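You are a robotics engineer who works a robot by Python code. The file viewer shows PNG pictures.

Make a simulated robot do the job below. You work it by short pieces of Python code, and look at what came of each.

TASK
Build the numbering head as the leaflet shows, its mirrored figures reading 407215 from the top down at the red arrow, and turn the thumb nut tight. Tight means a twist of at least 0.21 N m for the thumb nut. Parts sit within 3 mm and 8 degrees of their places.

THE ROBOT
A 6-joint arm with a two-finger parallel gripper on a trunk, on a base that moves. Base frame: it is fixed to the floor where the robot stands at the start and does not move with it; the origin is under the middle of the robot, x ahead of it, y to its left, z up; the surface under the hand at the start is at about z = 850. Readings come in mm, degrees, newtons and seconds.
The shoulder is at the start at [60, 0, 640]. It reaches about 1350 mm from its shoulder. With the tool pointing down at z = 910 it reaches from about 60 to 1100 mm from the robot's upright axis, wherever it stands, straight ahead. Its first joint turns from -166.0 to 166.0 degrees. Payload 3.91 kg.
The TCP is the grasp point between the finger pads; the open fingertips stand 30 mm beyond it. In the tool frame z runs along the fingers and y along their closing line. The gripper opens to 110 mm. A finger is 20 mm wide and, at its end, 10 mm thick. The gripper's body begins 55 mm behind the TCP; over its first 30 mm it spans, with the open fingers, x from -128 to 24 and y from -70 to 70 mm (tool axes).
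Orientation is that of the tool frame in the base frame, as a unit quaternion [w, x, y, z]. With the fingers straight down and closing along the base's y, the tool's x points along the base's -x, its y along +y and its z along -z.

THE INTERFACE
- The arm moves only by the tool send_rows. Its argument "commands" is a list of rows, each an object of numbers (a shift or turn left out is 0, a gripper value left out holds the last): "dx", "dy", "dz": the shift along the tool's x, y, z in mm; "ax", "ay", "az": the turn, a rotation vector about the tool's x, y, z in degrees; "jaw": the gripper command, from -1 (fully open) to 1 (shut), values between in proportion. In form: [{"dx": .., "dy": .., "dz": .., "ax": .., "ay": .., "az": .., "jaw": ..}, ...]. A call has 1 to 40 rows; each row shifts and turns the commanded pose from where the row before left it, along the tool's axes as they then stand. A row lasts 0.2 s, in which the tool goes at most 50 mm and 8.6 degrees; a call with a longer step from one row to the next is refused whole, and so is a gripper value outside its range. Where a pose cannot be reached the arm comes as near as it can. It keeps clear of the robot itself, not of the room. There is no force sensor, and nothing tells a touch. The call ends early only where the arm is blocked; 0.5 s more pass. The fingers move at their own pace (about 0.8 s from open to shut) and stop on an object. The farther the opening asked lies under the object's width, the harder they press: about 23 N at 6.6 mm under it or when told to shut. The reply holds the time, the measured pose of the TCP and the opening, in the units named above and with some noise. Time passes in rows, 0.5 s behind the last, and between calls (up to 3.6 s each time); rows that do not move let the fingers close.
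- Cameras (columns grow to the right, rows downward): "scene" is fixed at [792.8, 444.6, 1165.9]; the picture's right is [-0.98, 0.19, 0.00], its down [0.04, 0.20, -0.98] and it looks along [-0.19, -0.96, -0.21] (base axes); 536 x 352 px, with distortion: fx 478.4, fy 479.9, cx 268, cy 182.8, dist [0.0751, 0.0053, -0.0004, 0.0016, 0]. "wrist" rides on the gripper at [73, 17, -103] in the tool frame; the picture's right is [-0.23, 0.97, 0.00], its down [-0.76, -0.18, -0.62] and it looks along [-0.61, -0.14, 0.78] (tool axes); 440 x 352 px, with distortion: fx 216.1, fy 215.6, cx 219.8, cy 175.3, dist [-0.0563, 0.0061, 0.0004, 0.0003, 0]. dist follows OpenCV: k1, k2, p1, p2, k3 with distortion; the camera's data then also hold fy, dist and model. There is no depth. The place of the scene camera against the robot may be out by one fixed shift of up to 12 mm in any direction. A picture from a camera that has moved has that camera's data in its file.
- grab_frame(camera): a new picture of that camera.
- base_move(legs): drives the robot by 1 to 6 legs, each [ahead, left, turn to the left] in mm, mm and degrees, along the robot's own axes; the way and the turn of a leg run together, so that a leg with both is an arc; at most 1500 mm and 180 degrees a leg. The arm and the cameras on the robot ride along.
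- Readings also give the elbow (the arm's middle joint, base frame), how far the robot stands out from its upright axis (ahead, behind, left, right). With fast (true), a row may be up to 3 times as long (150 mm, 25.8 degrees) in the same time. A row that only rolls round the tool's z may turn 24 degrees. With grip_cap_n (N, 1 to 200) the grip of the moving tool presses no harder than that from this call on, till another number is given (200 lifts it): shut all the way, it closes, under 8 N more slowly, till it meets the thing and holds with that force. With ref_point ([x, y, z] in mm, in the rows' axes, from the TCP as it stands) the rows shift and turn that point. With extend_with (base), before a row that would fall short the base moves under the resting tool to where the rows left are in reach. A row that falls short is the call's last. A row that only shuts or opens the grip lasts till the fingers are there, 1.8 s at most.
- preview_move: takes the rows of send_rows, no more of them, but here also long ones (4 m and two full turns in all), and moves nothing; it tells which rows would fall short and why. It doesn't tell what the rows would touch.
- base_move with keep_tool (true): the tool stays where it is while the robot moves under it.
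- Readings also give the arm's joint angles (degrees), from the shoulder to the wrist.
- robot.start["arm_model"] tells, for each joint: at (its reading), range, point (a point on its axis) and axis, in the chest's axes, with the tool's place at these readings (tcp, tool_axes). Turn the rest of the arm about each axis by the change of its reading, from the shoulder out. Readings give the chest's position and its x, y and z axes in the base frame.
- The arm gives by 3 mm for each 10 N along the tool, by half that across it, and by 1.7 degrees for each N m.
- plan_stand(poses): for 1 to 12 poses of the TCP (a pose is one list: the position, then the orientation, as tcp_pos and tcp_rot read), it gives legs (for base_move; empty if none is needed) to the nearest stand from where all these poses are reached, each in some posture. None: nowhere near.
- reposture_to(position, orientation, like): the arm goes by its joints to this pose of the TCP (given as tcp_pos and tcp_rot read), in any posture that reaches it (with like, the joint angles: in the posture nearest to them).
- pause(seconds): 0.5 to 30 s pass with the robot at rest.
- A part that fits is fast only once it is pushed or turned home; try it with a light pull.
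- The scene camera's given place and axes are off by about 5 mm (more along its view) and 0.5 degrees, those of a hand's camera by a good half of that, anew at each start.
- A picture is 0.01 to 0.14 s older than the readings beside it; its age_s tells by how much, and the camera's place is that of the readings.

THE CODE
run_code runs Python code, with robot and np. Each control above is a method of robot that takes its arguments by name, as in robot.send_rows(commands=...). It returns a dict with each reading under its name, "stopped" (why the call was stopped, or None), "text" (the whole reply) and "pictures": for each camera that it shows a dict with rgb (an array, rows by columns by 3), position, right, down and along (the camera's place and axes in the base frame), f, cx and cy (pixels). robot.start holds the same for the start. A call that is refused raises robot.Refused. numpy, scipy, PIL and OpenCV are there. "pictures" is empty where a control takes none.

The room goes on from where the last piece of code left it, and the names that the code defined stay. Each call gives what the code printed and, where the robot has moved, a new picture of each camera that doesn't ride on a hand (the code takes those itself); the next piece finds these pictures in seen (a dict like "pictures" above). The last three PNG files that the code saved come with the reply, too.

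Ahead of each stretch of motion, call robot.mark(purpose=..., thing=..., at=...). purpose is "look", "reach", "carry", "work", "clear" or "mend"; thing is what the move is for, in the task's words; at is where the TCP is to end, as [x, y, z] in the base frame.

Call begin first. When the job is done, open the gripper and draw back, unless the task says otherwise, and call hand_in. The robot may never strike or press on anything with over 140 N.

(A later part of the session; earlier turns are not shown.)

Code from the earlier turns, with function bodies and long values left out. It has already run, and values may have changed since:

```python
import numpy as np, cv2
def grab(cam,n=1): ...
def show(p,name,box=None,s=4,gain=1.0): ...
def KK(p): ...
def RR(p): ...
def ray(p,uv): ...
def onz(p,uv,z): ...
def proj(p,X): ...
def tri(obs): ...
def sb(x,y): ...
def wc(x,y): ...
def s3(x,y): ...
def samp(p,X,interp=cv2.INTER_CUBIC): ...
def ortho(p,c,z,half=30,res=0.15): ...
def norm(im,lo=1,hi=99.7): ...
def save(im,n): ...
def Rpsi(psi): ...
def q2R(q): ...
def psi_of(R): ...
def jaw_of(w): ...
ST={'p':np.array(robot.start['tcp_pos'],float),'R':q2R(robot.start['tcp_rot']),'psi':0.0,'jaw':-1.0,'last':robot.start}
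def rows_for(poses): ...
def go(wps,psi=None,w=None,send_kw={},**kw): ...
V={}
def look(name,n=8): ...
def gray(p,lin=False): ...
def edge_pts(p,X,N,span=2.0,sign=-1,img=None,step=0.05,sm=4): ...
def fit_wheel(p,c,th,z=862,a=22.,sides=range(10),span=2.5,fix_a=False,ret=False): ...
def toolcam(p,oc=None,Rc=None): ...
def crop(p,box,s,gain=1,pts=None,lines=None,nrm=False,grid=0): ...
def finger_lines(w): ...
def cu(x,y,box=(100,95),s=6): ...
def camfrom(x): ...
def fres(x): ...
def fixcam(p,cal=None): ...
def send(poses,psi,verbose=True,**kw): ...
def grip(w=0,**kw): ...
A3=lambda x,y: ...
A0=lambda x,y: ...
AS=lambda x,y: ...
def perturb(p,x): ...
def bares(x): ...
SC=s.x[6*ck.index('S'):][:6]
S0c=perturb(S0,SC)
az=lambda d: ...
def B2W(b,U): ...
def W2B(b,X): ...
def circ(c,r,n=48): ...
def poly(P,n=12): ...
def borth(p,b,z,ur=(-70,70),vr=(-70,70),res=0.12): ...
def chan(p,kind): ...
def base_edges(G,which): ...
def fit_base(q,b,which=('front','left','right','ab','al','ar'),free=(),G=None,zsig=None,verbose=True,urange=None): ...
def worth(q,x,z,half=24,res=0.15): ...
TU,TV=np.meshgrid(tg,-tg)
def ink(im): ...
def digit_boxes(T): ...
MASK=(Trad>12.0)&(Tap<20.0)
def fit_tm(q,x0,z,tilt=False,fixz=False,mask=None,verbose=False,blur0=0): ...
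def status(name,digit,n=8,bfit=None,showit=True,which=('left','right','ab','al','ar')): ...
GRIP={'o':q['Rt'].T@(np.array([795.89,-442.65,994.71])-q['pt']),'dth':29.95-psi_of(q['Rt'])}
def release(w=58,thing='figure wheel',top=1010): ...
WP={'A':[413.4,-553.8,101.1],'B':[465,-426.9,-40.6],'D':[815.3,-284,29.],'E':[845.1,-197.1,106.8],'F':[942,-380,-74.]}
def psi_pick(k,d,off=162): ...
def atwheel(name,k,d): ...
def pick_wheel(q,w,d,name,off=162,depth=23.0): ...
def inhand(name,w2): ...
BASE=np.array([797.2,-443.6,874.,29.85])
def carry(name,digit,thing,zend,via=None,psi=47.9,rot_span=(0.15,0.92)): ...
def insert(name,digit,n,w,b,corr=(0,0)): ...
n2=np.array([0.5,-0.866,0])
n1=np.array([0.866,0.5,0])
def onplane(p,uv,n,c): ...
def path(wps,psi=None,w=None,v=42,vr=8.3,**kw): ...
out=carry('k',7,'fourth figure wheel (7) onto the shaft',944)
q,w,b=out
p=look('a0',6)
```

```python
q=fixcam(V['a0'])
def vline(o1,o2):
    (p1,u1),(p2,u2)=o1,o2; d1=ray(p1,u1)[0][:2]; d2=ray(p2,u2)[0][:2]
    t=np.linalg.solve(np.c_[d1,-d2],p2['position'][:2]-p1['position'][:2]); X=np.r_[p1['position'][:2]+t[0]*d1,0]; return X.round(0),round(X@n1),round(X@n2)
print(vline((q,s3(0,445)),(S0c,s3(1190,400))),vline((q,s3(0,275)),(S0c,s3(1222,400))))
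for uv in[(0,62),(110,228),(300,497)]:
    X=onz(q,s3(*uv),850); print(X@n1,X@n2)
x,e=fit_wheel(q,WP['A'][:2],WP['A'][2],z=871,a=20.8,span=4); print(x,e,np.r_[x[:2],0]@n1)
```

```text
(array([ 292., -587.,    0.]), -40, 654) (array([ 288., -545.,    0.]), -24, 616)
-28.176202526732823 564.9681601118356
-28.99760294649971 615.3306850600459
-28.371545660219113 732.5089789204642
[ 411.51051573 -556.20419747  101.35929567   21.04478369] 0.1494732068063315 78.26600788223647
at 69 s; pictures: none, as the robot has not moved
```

```python
WP['A']=[x[0]+0.5,x[1],x[2]]
r=go([[x[0]+3,x[1]+1,950],[x[0]+2,x[1],925]],psi=psi_pick('A',0)+0.3,w=58,blend=22,v=30)
q,w=atwheel('a1','A',0)
if abs((w[3]-101+180)%360-180)<5 and np.linalg.norm(w[:2]-q['pt'][:2])<6: pick_wheel(q,w,0,'a2',depth=22.5)
```

```text
t 70.7 stop None cmd [ 413.5 -556.2  925. ] -60.3 err [-4.91  1.3   2.2 ] rot err [-0.04  0.16  0.08] w 57.7 J [57.8, 6.3, 0.0, 97.9, 0.0, 75.7, 2.5]
   chest [60.8, -1.9, 640.1] [0.0023, -0.0022, 1.0]
a1 tcp [ 408.75 -555.18  926.29] -60.36 wheel [ 410.41 -557.8   871.57  100.95] 0.955 j 0 edge [ 410.37 -557.85  100.89   20.98] 0.09
t 72.0 stop None cmd [ 415.2 -558.8  892.8] -61.0 err [-0.37  0.62  0.62] rot err [0.17 0.3  0.1 ] w 54.8 J [57.6, 7.4, 0.0, 100.1, 0.0, 72.6, 3.2]
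   chest [60.8, -2.0, 640.1] [0.0024, -0.0023, 1.0]
before closing: in tool [ 1.07 -1.44 22.15] 0.968 turn -0.23
t 73.0 stop None cmd [ 415.2 -558.8  892.8] -61.0 err [-0.17  1.12  0.62] rot err [0.22 0.14 0.1 ] w 41.9 J [57.6, 7.3, 0.0, 100.2, 0.0, 72.6, 3.2]
   chest [60.9, -2.0, 640.1] [0.0024, -0.0024, 1.0]
held [ 1.26 -0.24 22.01] 162.29 [-0.11 -0.07] 0.97
at 73 s; pictures: scene, a.png
```

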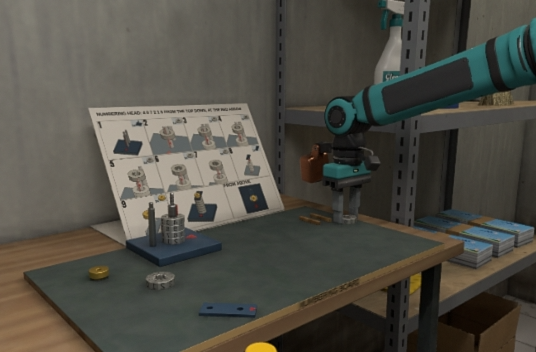

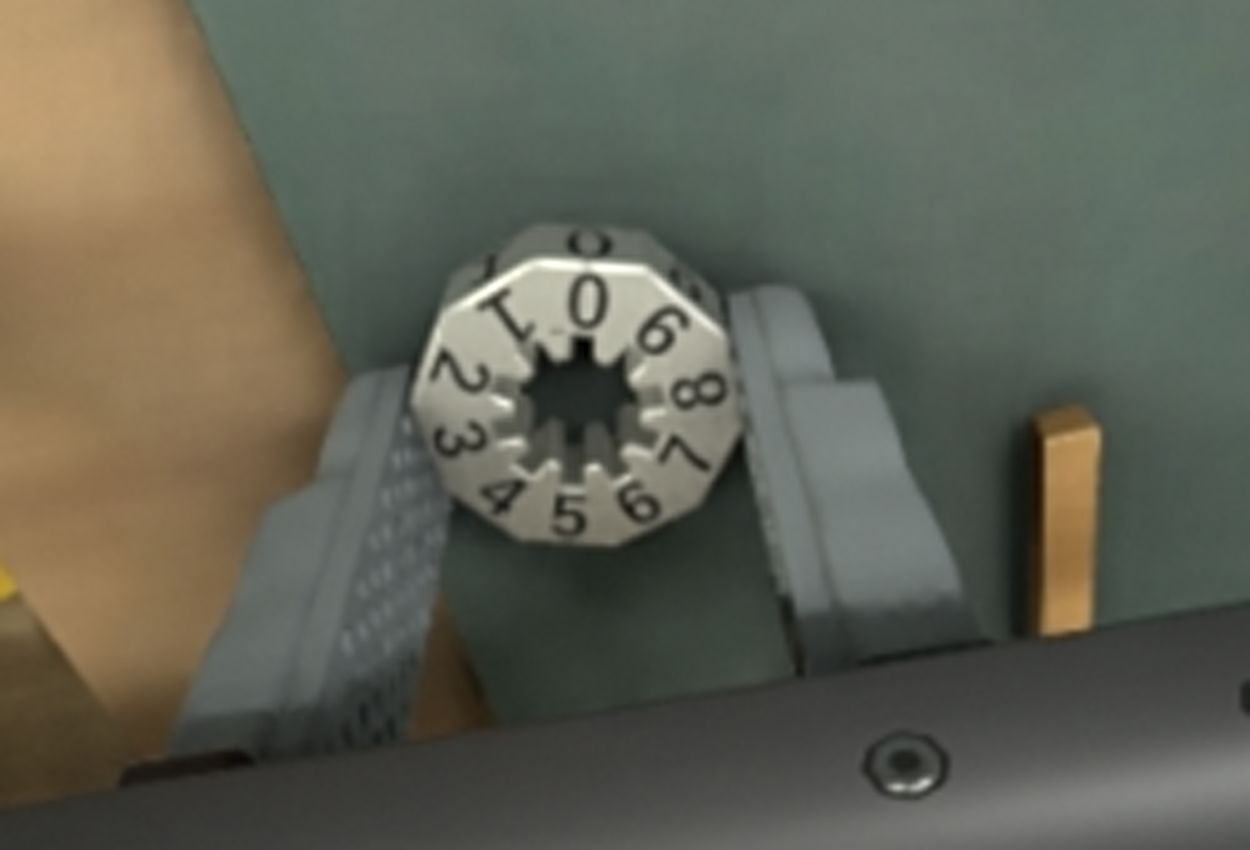

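```python
out=carry('l',0,'fifth figure wheel (0) onto the shaft',956,via=[[ST['p'][0]+10,ST['p'][1]+5,1025]],rot_span=(0.27,0.97))
q,w,b=out
```

```text
t 77.7 stop None cmd [ 799.6 -442.7 1016. ] 47.9 err [-1.79  0.6   2.  ] rot err [-0.19  0.42 -0.36] w 41.9 J [30.9, 27.1, 0.0, 59.4, -0.2, 93.4, -78.5]
   chest [62.7, -0.8, 640.6] [0.0047, -0.0022, 1.0]
base [ 795.7  -443.35  873.     29.8 ] {} {'left': (np.float64(0.05), np.float64(0.23)), 'right': (np.float64(-0.06), np.float64(0.12)), 'ab': (np.float64(-0.05), np.float64(0.13)), 'al': (np.float64(-0.2), np.float64(0.14)), 'ar': (np.float64(0.06), np.float64(0.09))}
l1 tcp [ 796.46 -443.12 1014.25] wheel [ 795.69 -444.26  992.18  209.8 ] 0.966 in tool [ 1.27 -0.24 22.07] 
   wheel-base world [-0.   -0.91] uvz [ -0.46  -0.79 119.18] dth -0.0
t 79.4 stop None cmd [ 799.6 -442.2  980.3] 47.9 err [-1.49  1.35 -0.02] rot err [-0.19  0.42 -0.36] w 41.9 J [30.8, 26.6, 0.0, 63.8, -0.2, 89.4, -78.4]
   chest [62.7, -0.8, 640.6] [0.0047, -0.0022, 1.0]
base [ 796.68 -443.03  874.22   29.81] {} {'left': (np.float64(0.12), np.float64(0.19)), 'right': (np.float64(-0.05), np.float64(0.11)), 'ab': (np.float64(-0.04), np.float64(0.07)), 'al': (np.float64(-0.31), np.float64(0.1)), 'ar': (np.float64(0.07), np.float64(0.05))}
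l2 tcp [ 797.54 -441.62  980.35] wheel [ 796.81 -442.76  958.22  209.77] 0.966 in tool [ 1.24 -0.25 22.14] 
   wheel-base world [0.13 0.27] uvz [ 0.25  0.16 84.  ] dth -0.03
at 79 s; pictures: scene, a.png
```

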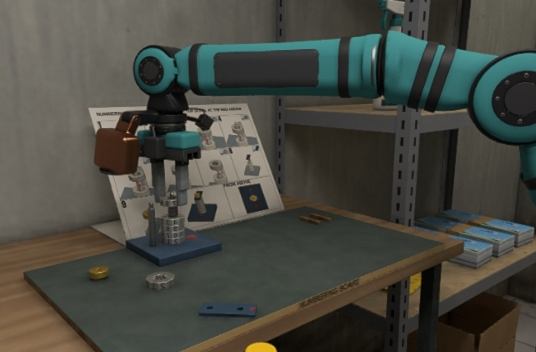

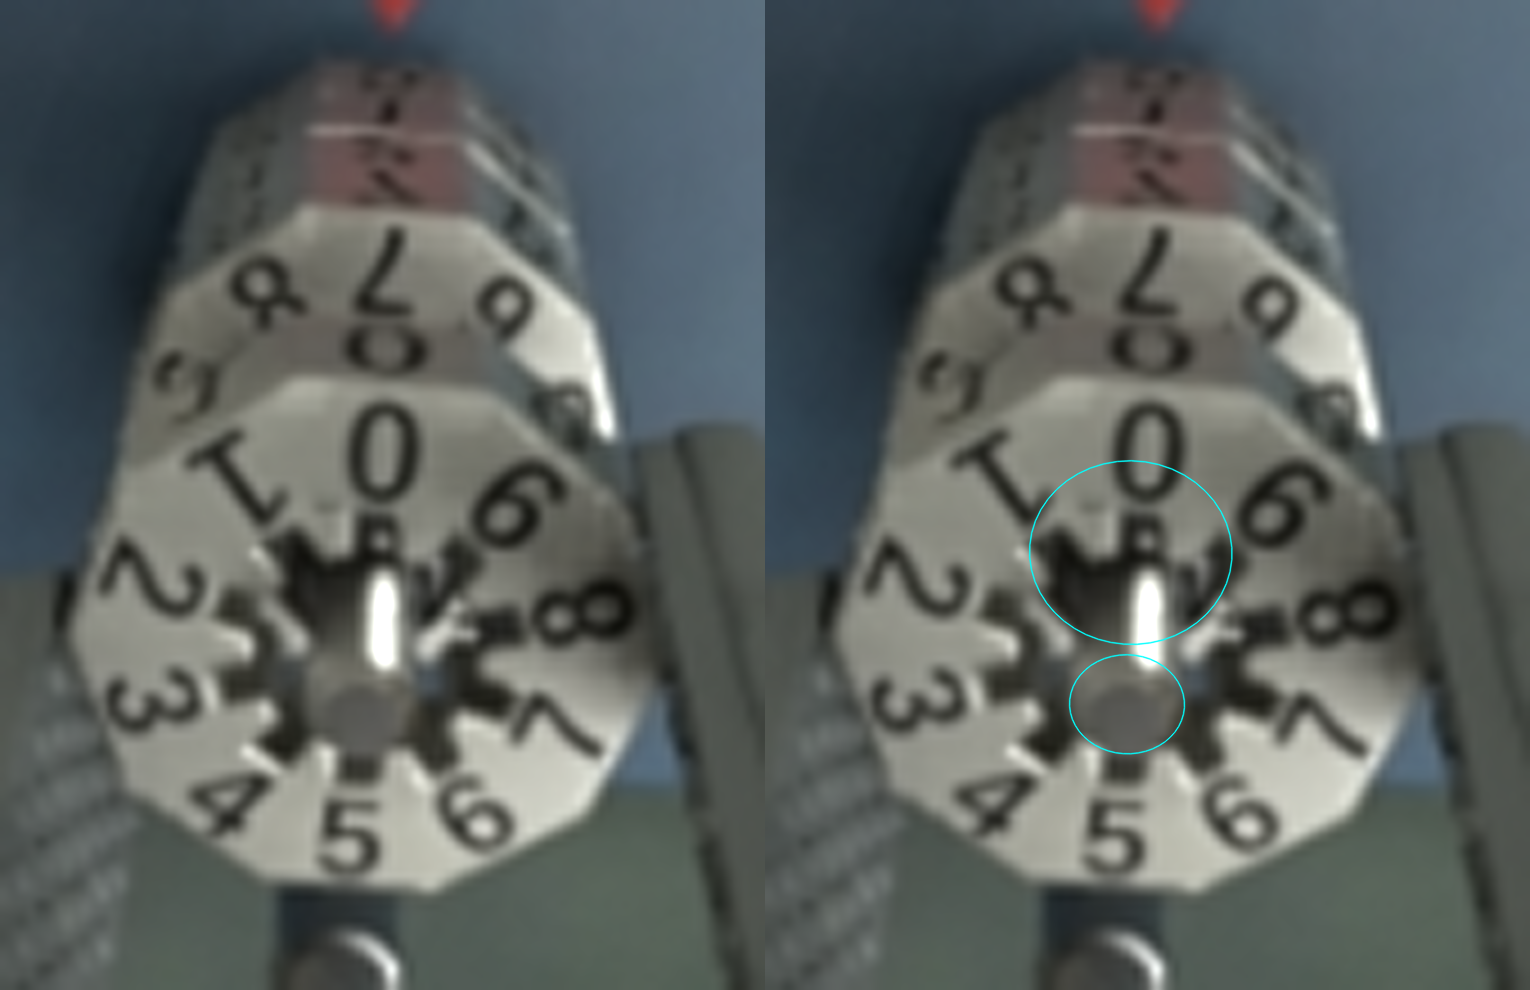

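```python
insert('l',0,5,w,b)
```

```text
t 80.9 stop None cmd [ 799.6 -442.2  968.8] 47.9 err [-1.49  1.55  2.87] rot err [-0.09  0.21 -0.36] w 41.9 J [30.9, 26.5, 0.0, 65.2, -0.1, 88.1, -78.5]
   chest [62.7, -0.8, 640.6] [0.0047, -0.0022, 1.0]
base [ 796.15 -444.25  873.98   29.68] {} {'left': (np.float64(0.04), np.float64(0.27)), 'right': (np.float64(-0.08), np.float64(0.18)), 'ab': (np.float64(-0.07), np.float64(0.17)), 'al': (np.float64(-0.28), np.float64(0.1)), 'ar': (np.float64(0.07), np.float64(0.08))}
l3 tcp [ 796.5  -443.06  969.63] wheel [ 795.78 -444.22  947.6   209.77] 0.928 in tool [ 1.29 -0.25 22.03] 
   wheel-base world [-0.37  0.03] uvz [-0.31  0.21 73.62] dth 0.1
t 81.7 stop None cmd [ 799.6 -442.2  955.5] 47.9 err [-1.79  1.15  2.19] rot err [-0.19  0.42 -0.36] w 41.9 J [30.8, 26.5, 0.0, 66.5, -0.2, 86.8, -78.4]
   chest [62.6, -0.8, 640.6] [0.0046, -0.0022, 1.0]
base [ 797.15 -442.82  874.56   29.57] {} {'left': (np.float64(0.12), np.float64(0.27)), 'right': (np.float64(-0.05), np.float64(0.16)), 'ab': (np.float64(-0.07), np.float64(0.12)), 'al': (np.float64(-0.31), np.float64(0.11)), 'ar': (np.float64(0.06), np.float64(0.07))}
l4 tcp [ 797.66 -441.19  957.43] wheel [ 796.92 -442.32  935.27  209.85] 0.97 in tool [ 1.22 -0.23 22.17] 
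   wheel-base world [-0.23  0.49] uvz [5.000e-02 5.400e-01 6.071e+01] dth 0.28
at 82 s; pictures: scene, a.png
```

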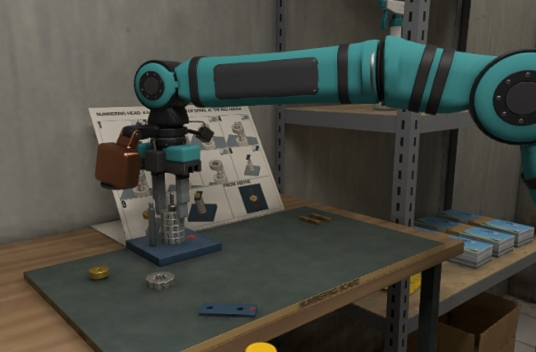

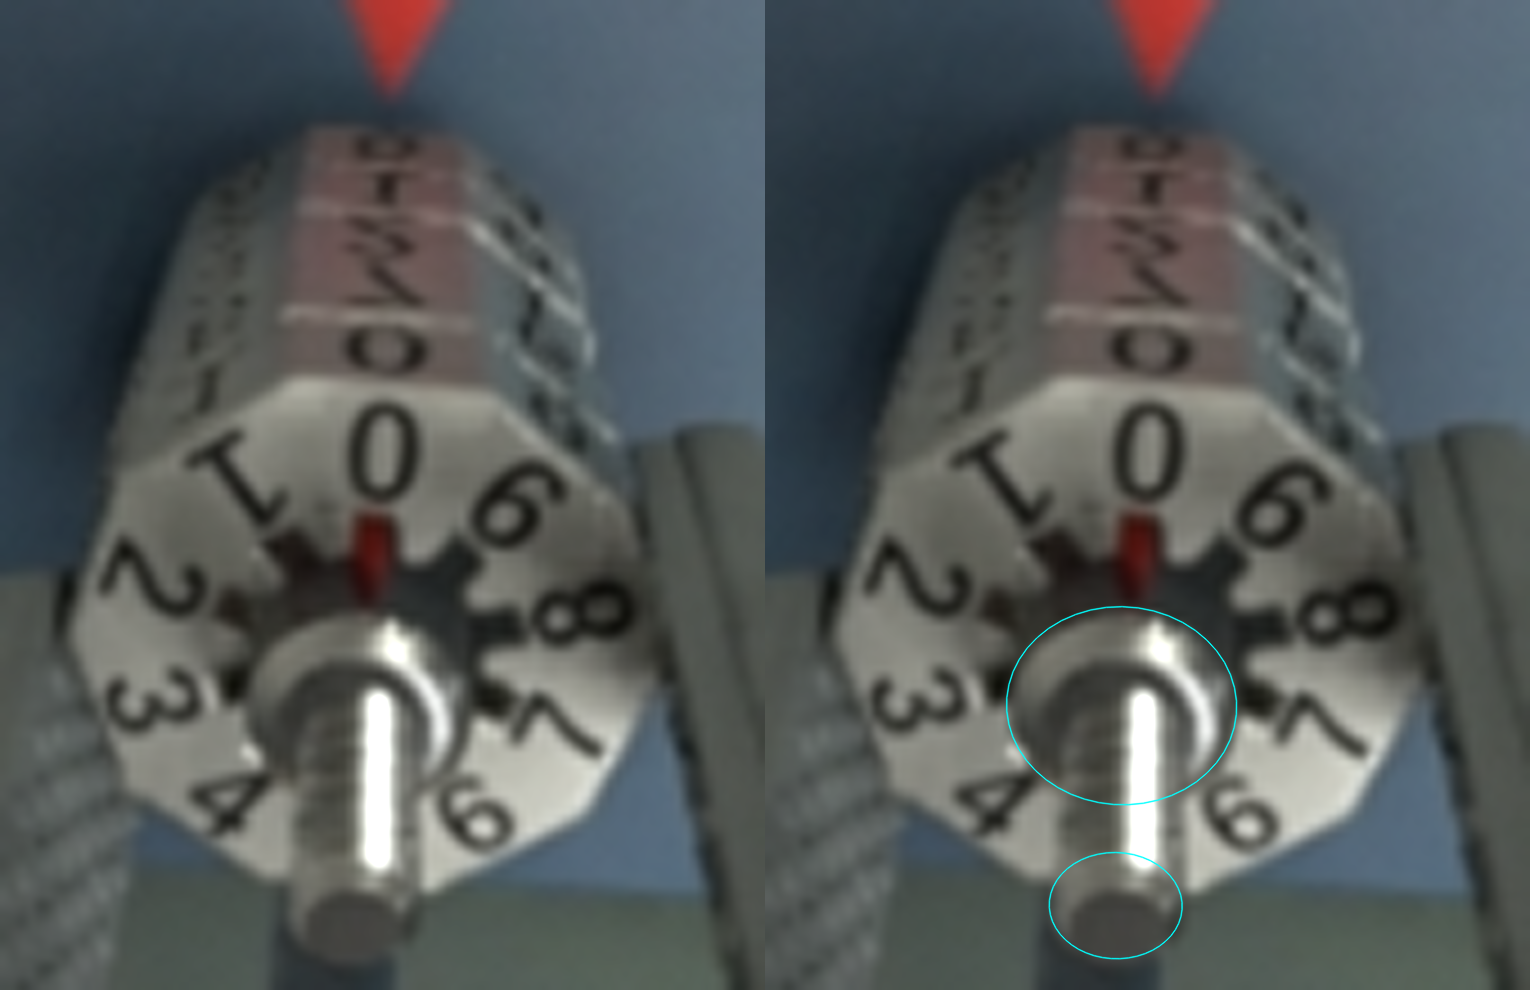

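```python
release(56,'fifth figure wheel (0)')
q=fixcam(V['e1']); x,e=fit_wheel(q,WP['D'][:2],29,z=870.5,a=20.8,span=4); w,sc=fit_tm(q,x[:3],870.5,fixz=True); print(x,w,sc)
WP['D']=[w[0],w[1],w[3]]; x,y,_=WP['D']
robot.mark(purpose='reach',thing='sixth figure wheel (4)',at=[float(x),float(y),894])
r=go([[ST['p'][0],ST['p'][1],1035],[x,y-10,1005],[x+2,y-0.5,925]],psi=psi_pick('D',4),w=58,blend=35,rot_span=(0.2,0.95))
th=WP['D'][2]; q,w=atwheel('d1','D',4)
if abs((w[3]-th+180)%360-180)<5 and np.linalg.norm(w[:2]-q['pt'][:2])<6: pick_wheel(q,w,4,'d2',depth=22.5)
```

```text
t 82.2 stop None cmd [ 799.6 -442.2  955.5] 47.9 err [-0.99 -0.35 -0.41] rot err [-0.09  0.21  0.15] w 55.6 J [30.9, 26.5, 0.0, 66.6, -0.2, 86.7, -78.9]
   chest [62.6, -0.8, 640.6] [0.0046, -0.0022, 1.0]
[ 817.43942714 -282.20794116   28.06233751   20.90129522] [ 817.50108238 -282.5721185   870.5          28.28329328    0.
    0.        ] 0.9359495
t 84.6 stop None cmd [ 819.5 -283.1  925. ] 10.3 err [-0.4   2.47  2.2 ] rot err [ 0.1   0.12 -0.18] w 56.8 J [20.4, 21.2, 0.0, 77.9, 0.2, 80.8, -30.6]
   chest [62.6, -0.3, 640.6] [0.0045, -0.0013, 1.0]
d1 tcp [ 818.3  -281.6   925.07] 10.17 wheel [ 817.19 -284.29  870.54   28.33] 0.981 j 0 edge [ 816.73 -284.18   28.02   20.76] 0.1
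t 85.8 stop None cmd [ 818.4 -285.8  893. ] 10.4 err [-0.89  1.67  0.64] rot err [ 0.08  0.35 -0.12] w 53.6 J [20.6, 21.4, 0.0, 80.9, 0.1, 77.7, -30.9]
   chest [62.6, -0.3, 640.6] [0.0046, -0.0014, 1.0]
before closing: in tool [-1.96 -0.04 22.58] 0.986 turn 0.08
t 86.8 stop None cmd [ 818.4 -285.8  893. ] 10.4 err [-0.59  1.87  0.44] rot err [-0.02  0.23 -0.12] w 41.7 J [20.5, 21.4, 0.0, 81.0, -0.1, 77.5, -30.8]
   chest [62.7, -0.3, 640.6] [0.0046, -0.0014, 1.0]
held [-1.76 -0.26 22.  ] 18.13 [-0.04  0.48] 0.986
at 87 s; pictures: scene, a.png
```

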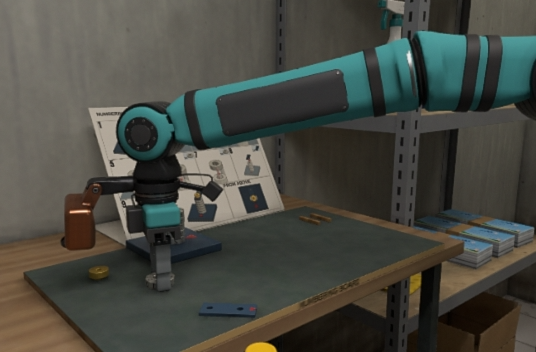

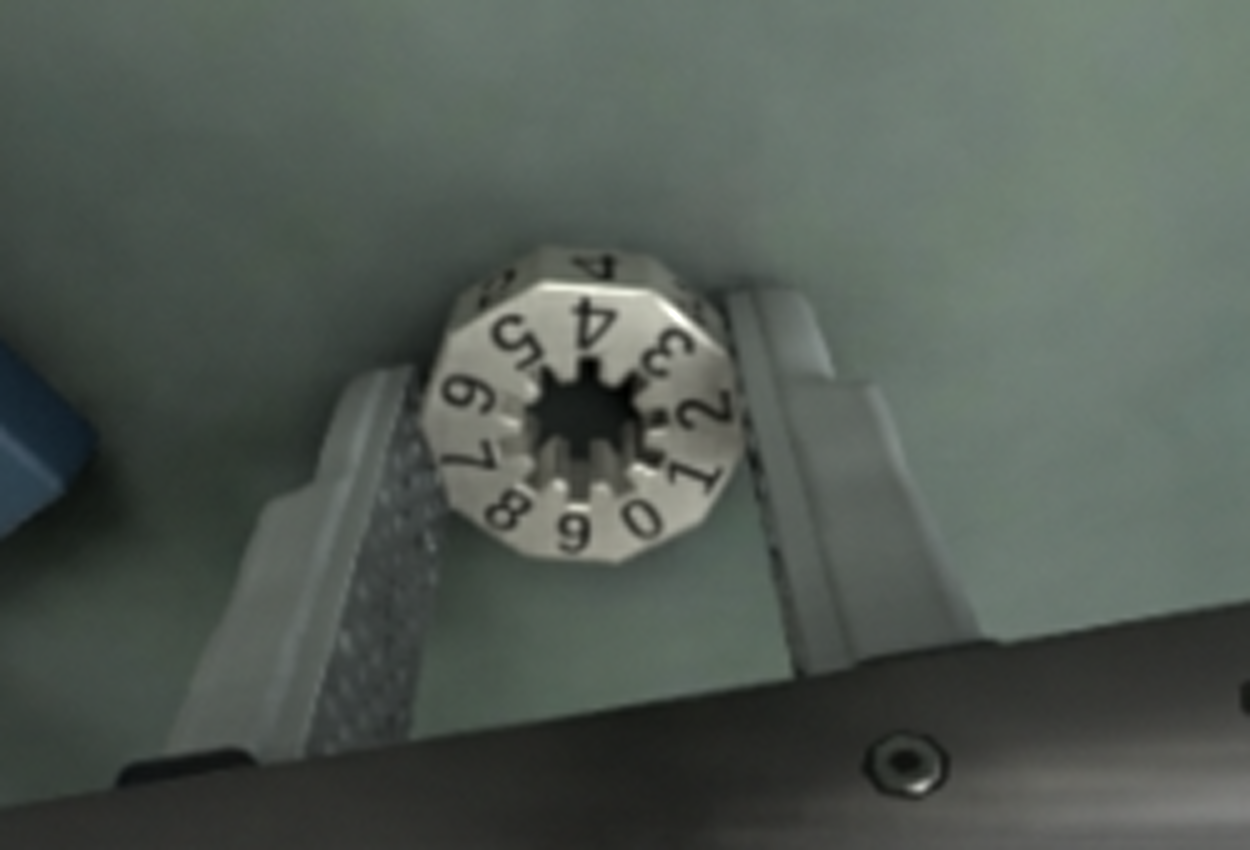

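```python
out=carry('m',4,'sixth figure wheel (4) onto the shaft',968)
q,w,b=out
```

```text
t 89.1 stop None cmd [ 797.5 -444.9 1016. ] 47.9 err [-2.85  1.52  0.9 ] rot err [-0.2   0.16  0.  ] w 41.7 J [31.1, 26.8, 0.0, 59.8, -0.2, 93.1, -79.0]
   chest [62.6, -0.8, 640.6] [0.0046, -0.0022, 1.0]
base [ 796.96 -442.27  873.96   29.94] {} {'left': (np.float64(0.11), np.float64(0.27)), 'right': (np.float64(-0.07), np.float64(0.12)), 'ab': (np.float64(-0.01), np.float64(0.07)), 'al': (np.float64(-0.21), np.float64(0.14)), 'ar': (np.float64(0.11), np.float64(0.07))}
m1 tcp [ 793.88 -442.8  1016.31] wheel [ 795.34 -441.69  994.16   66.15] 0.977 in tool [-1.85 -0.28 22.14] 
   wheel-base world [-1.62  0.59] uvz [ -1.11   1.31 120.2 ] dth 0.21
t 90.6 stop None cmd [ 798.5 -445.3  979.3] 47.9 err [-2.42  1.18  0.6 ] rot err [-0.2   0.16  0.  ] w 41.7 J [31.0, 26.5, 0.0, 64.0, -0.2, 89.2, -78.9]
   chest [62.7, -0.8, 640.6] [0.0046, -0.0022, 1.0]
base [ 796.37 -443.13  873.84   29.75] {} {'left': (np.float64(0.07), np.float64(0.22)), 'right': (np.float64(-0.09), np.float64(0.17)), 'ab': (np.float64(-0.07), np.float64(0.11)), 'al': (np.float64(-0.27), np.float64(0.08)), 'ar': (np.float64(0.06), np.float64(0.05))}
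m2 tcp [ 795.11 -443.89  979.93] wheel [ 796.56 -442.77  957.78   66.07] 0.979 in tool [-1.84 -0.28 22.14] 
   wheel-base world [0.19 0.36] uvz [ 0.35  0.22 83.94] dth 0.32
at 91 s; pictures: scene, a.png
```

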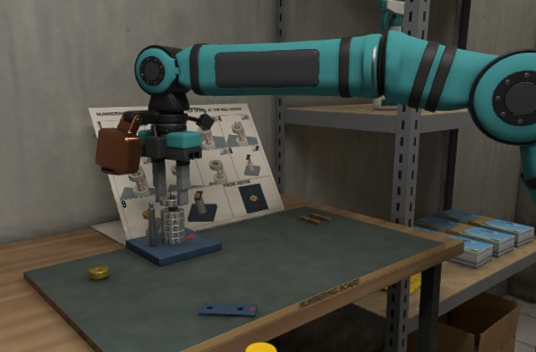

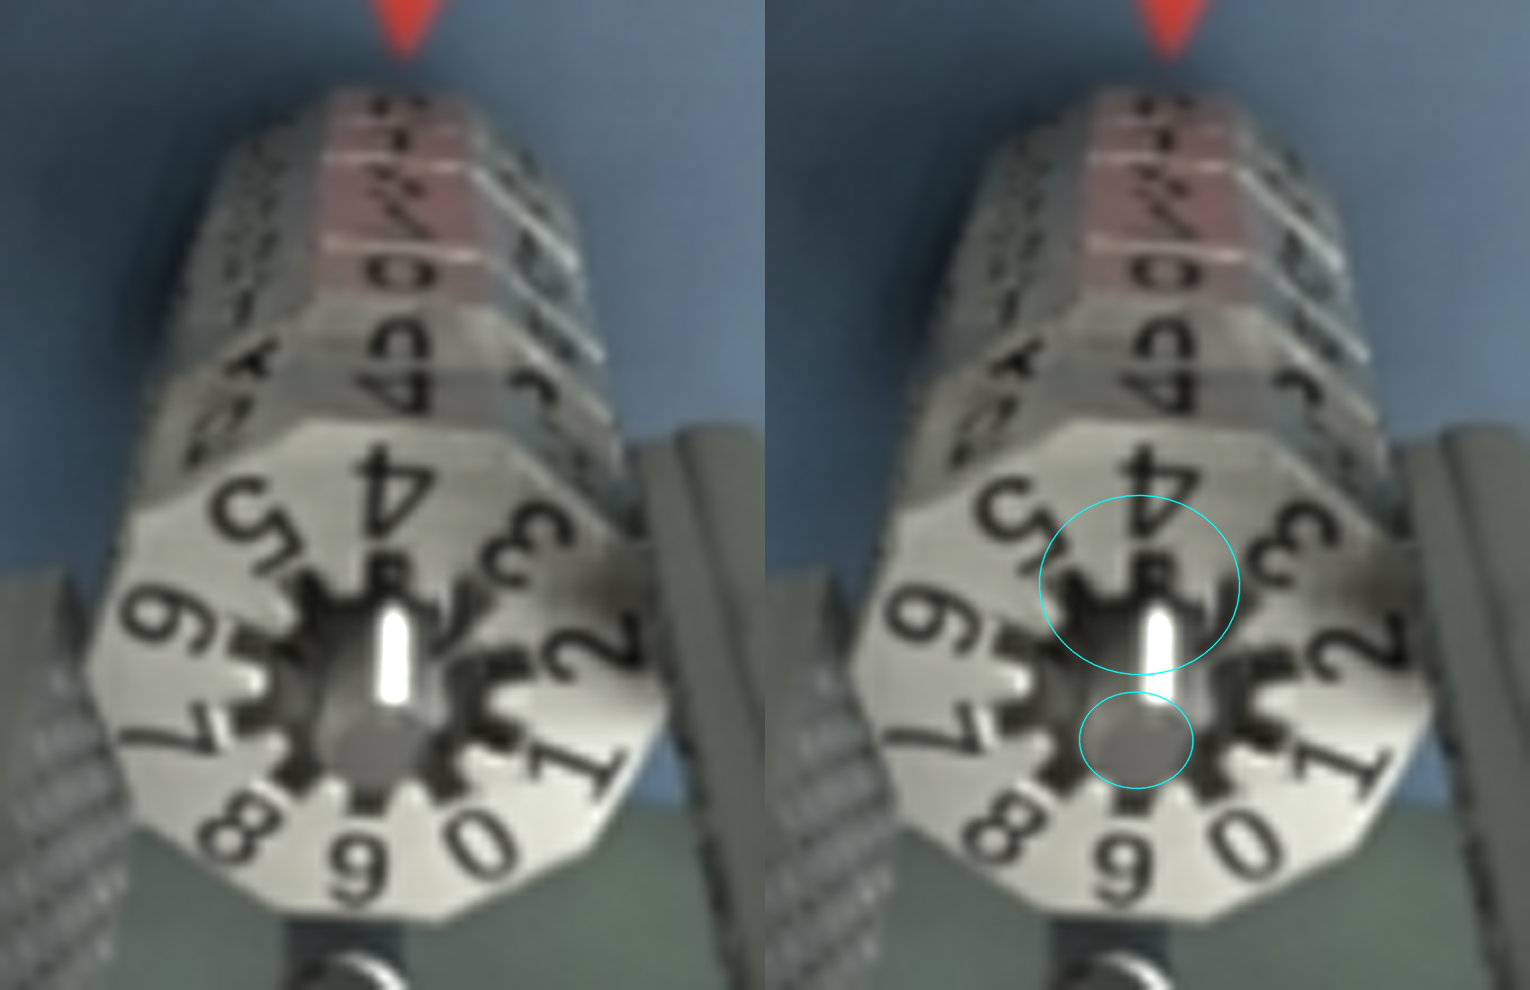

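```python
print(insert('m',4,6,w,b,corr=(-0.1,-0.2)))
q=fixcam(V['m3']); save(crop(q,(165,60,275,205),9,1.4),'b.png')
# the bridge plate, from earlier pictures
ims=[]
for k in('c3','c1','h1'):
    qq=fixcam(V[k]); ims.append(np.clip(borth(qq,[728.3,-175.4,865,-15.5],0,(-50,45),(-22,22),0.1)*1.6,0,255))
save(np.hstack(ims),'c.png')
```

```text
t 92.1 stop None cmd [ 798.4 -445.5  967.9] 47.9 err [-2.12  2.18  2.64] rot err [0.07 0.41 0.  ] w 41.7 J [31.1, 26.7, 0.0, 64.9, -0.1, 88.4, -79.0]
   chest [62.3, -0.5, 640.6] [0.0041, -0.0018, 1.0]
base [ 797.21 -443.43  873.49   29.79] {} {'left': (np.float64(0.06), np.float64(0.26)), 'right': (np.float64(-0.08), np.float64(0.14)), 'ab': (np.float64(-0.04), np.float64(0.07)), 'al': (np.float64(-0.3), np.float64(0.12)), 'ar': (np.float64(0.07), np.float64(0.04))}
m3 tcp [ 796.2  -444.88  968.79] wheel [ 797.53 -443.64  946.63   65.98] 0.934 in tool [-1.85 -0.26 22.16] 
   wheel-base world [ 0.32 -0.21] uvz [ 0.17 -0.34 73.14] dth 0.19
CAUGHT?
False
at 92 s; pictures: scene, a.png, b.png, c.png
```

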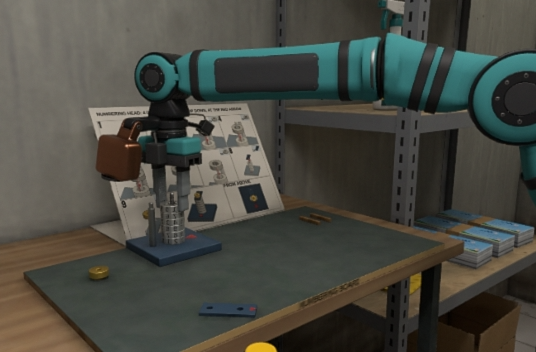

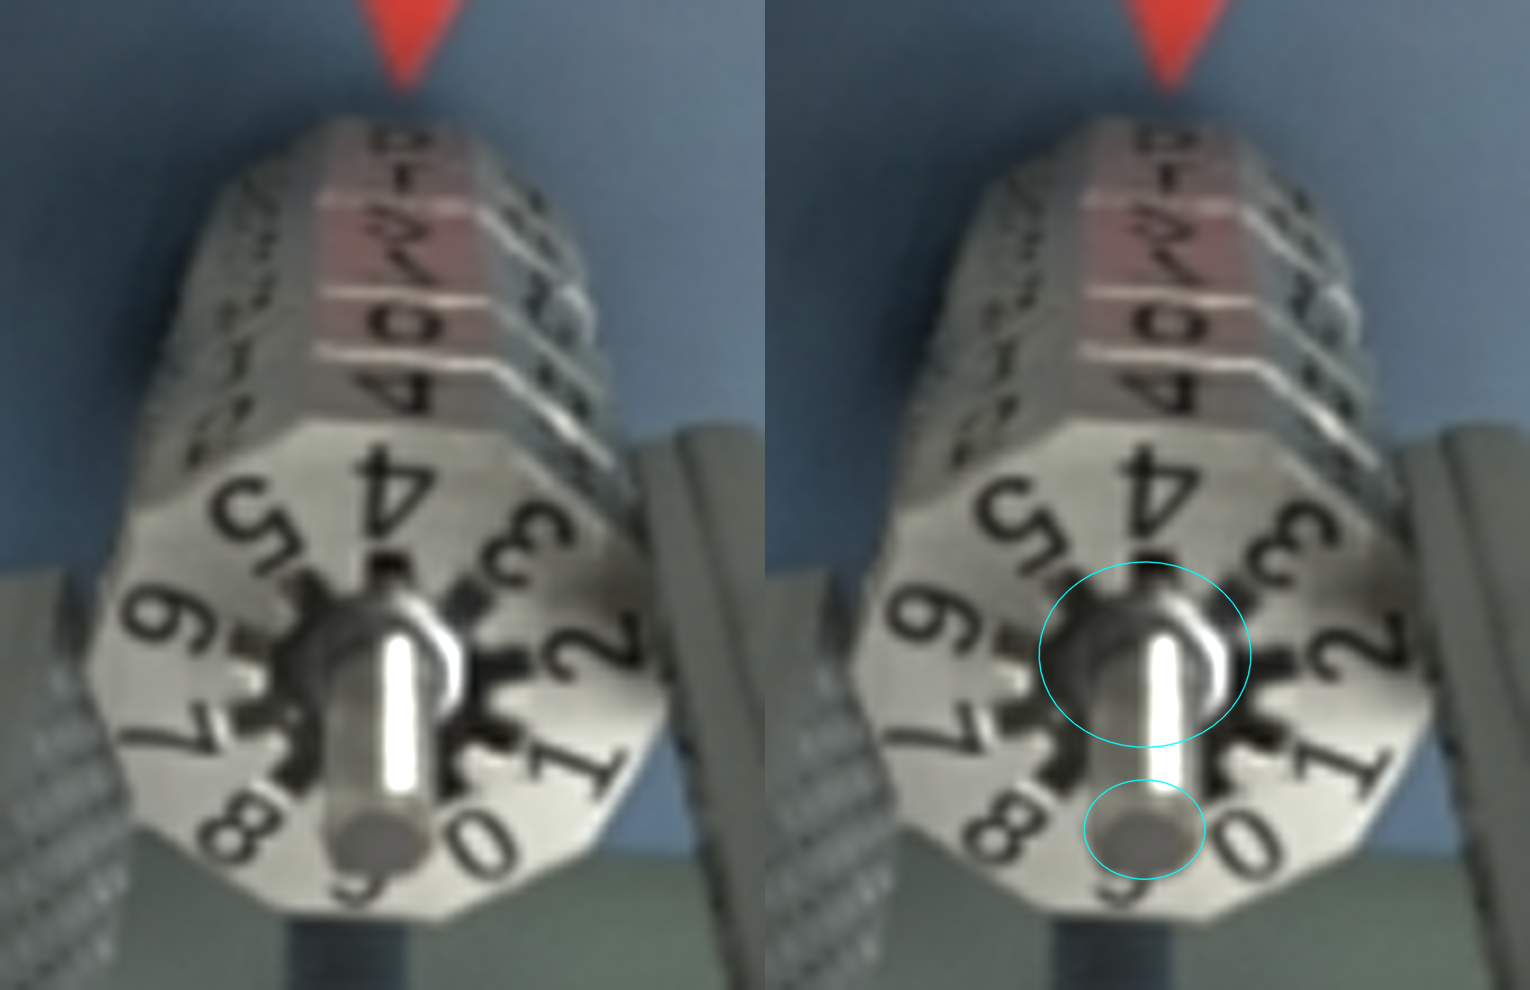

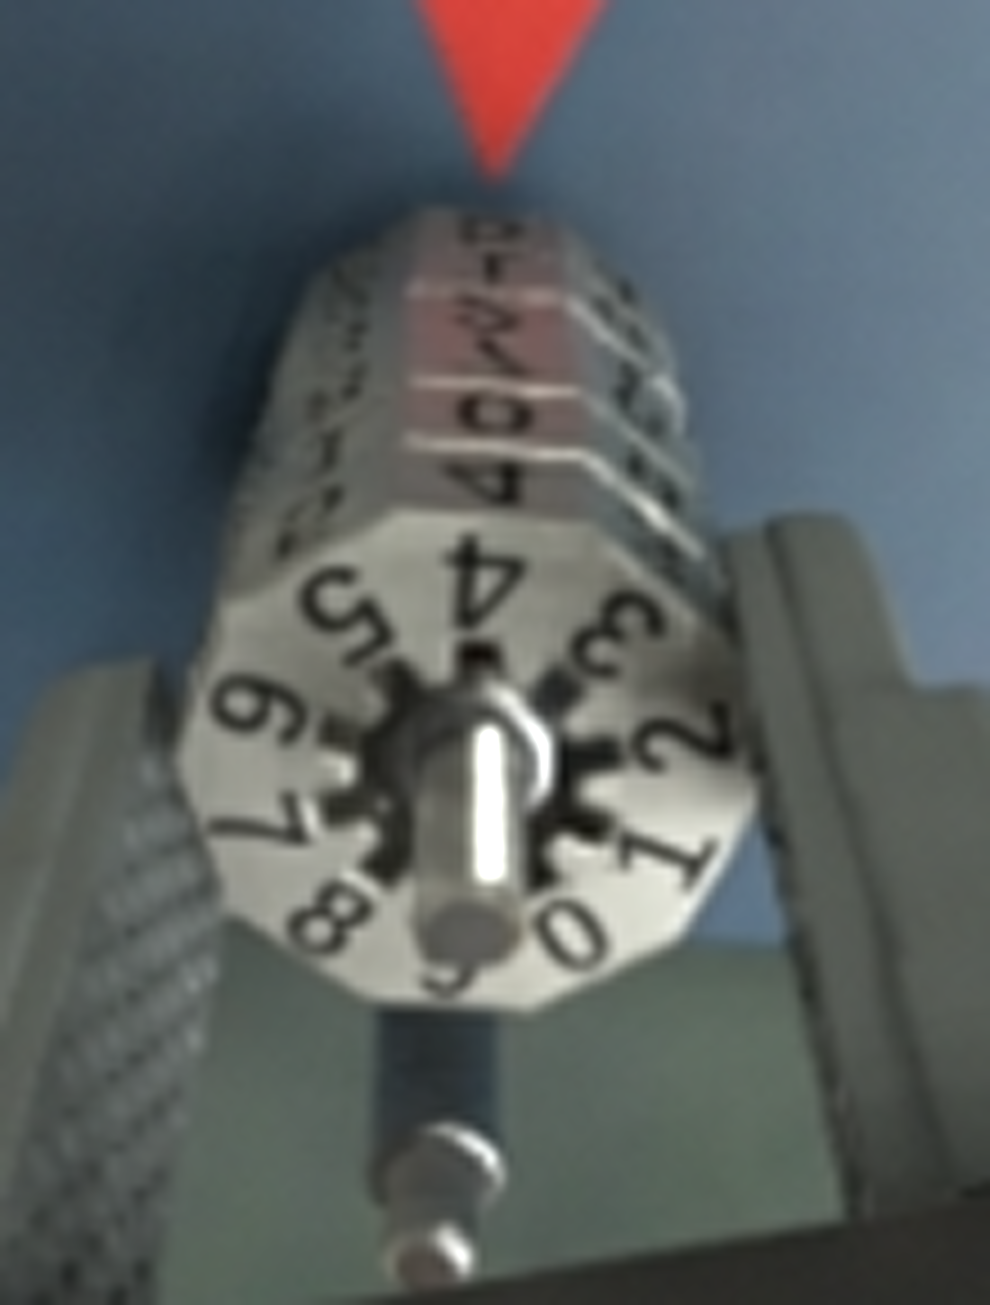

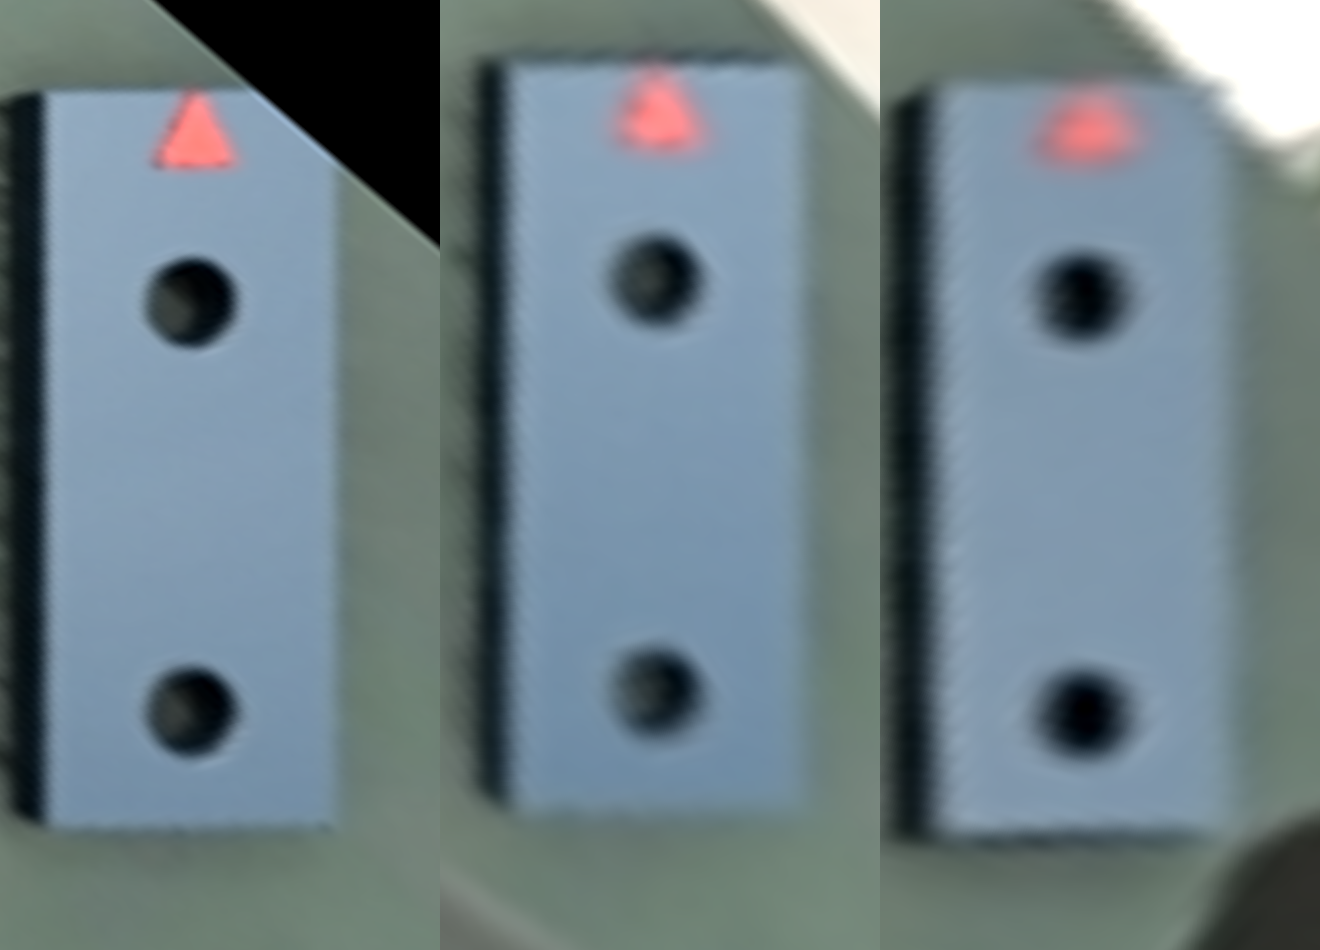

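```python
def front(q,b,vr=16,zr=(-3,80),res=0.1,u=-20.9):
    Vv,Z=np.meshgrid(np.arange(vr,-vr,-res),np.arange(zr[1],zr[0],-res))
    return samp(q,B2W(b,np.c_[np.full(Vv.size,u),Vv.ravel(),Z.ravel()]).reshape(*Vv.shape,3))
p=look('m3b',10); q=fixcam(p); b,_=fit_base(q,BASE,which=('left','right','ab','al','ar'),zsig=1.0)
im=np.ascontiguousarray(norm(front(q,b)).astype(np.uint8))
for k in range(7): y=int((80-12.1*k-0.4)*10); cv2.line(im,(0,y),(60,y),(255,255,0))
im2=np.ascontiguousarray(norm(front(q,b)).astype(np.uint8))[:,::-1]
S=perturb(grab('scene',8),SC)
im3=crop(S,(140,175,205,258),10,1.8)
save(np.hstack([im,im2,im3[:830]]),'a.png')
```

```text
base [ 797.18 -443.43  873.48   29.8 ] {} {'left': (np.float64(0.05), np.float64(0.24)), 'right': (np.float64(-0.08), np.float64(0.14)), 'ab': (np.float64(-0.04), np.float64(0.06)), 'al': (np.float64(-0.31), np.float64(0.12)), 'ar': (np.float64(0.07), np.float64(0.05))}
at 92 s; pictures: a.png
```

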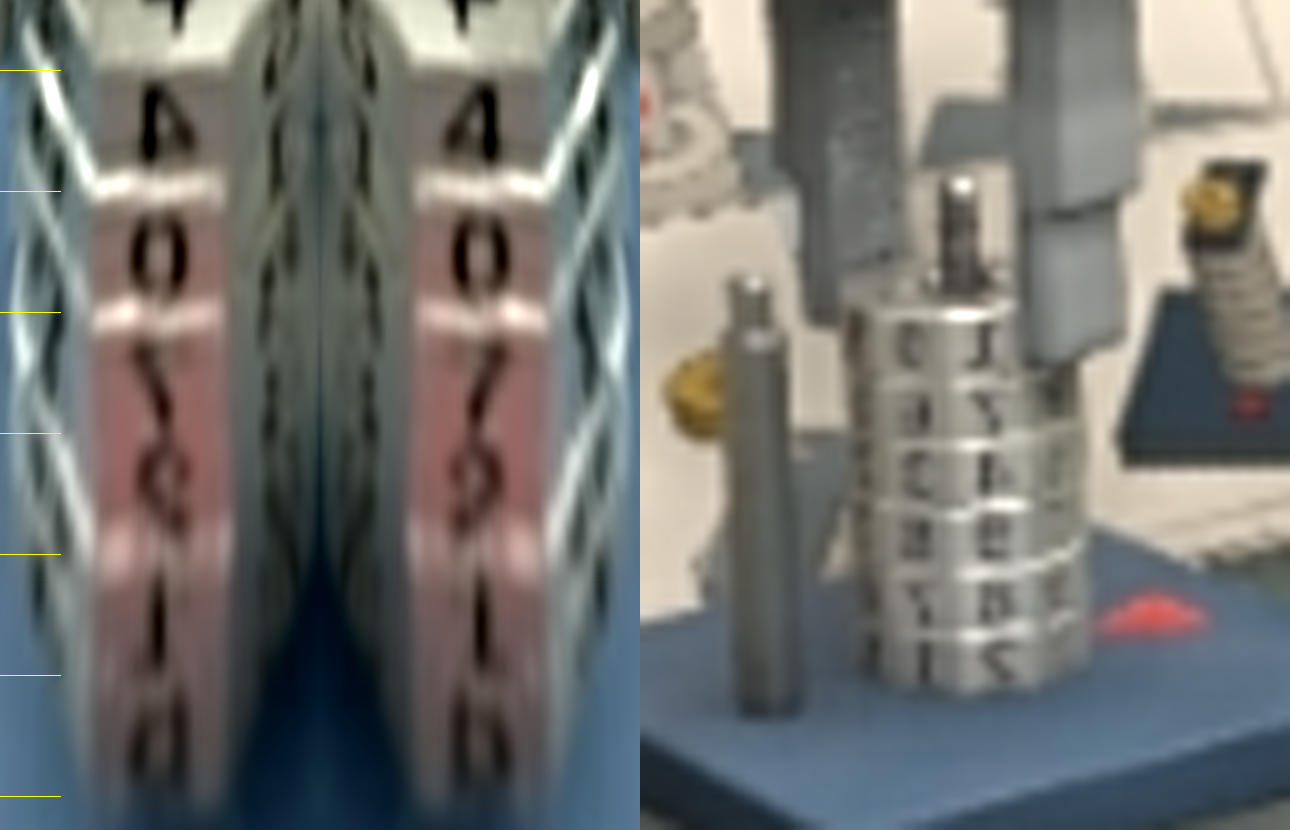

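```python
release(56,'sixth figure wheel (4)')
p=look('m5',4); q=fixcam(p); c=q['pt']+q['Rt']@GRIP['o']; w,sc=fit_tm(q,(c[0],c[1],66),c[2],mask=MASK&((TU*np.cos(np.radians(144))+TV*np.sin(np.radians(144)))>-5)); b,_=fit_base(q,BASE,zsig=1.0,which=('left','right','ab','al','ar')); print(W2B(b,w[:3]),w[3],sc)
robot.mark(purpose='reach',thing='bridge plate',at=[727,-175,891])
r=go([[ST['p'][0],ST['p'][1],1030],[734,-195,985],[728.5,-176,920]],psi=-15.5,w=46,blend=30,rot_span=(0.17,0.95))
p=look('p1',8); show(p,'a.png',None,3,1.3)
q=fixcam(p); save(np.clip(borth(q,[708.3,-169.9,865,-15.5],0,(-30,62),(-26,26),0.1)*1.6,0,255),'b.png')
```

```text
t 92.8 stop None cmd [ 798.4 -445.5  967.9] 47.9 err [-1.32  0.58  0.74] rot err [ 0.09 -0.21  0.  ] w 56.1 J [31.1, 26.6, 0.0, 65.2, 0.1, 87.9, -79.0]
   chest [62.7, -0.9, 640.6] [0.0045, -0.0022, 1.0]
base [ 796.41 -443.45  874.4    29.85] {} {'left': (np.float64(0.1), np.float64(0.17)), 'right': (np.float64(-0.06), np.float64(0.12)), 'ab': (np.float64(-0.04), np.float64(0.08)), 'al': (np.float64(-0.36), np.float64(0.11)), 'ar': (np.float64(0.09), np.float64(0.06))}
[[ 0.11978694 -0.16869348 72.64330744]] 66.03048047763752 0.9829603
t 95.7 stop None cmd [ 728.5 -176.   920. ] -15.5 err [-1.   2.1  1.7] rot err [-0.23  0.03 -0.24] w 46.6 J [14.6, 9.5, 0.0, 94.4, -0.2, 75.9, 1.2]
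   chest [63.1, -1.0, 639.1] [0.0038, -0.0007, 1.0]
at 96 s; pictures: scene, a.png, b.png
```

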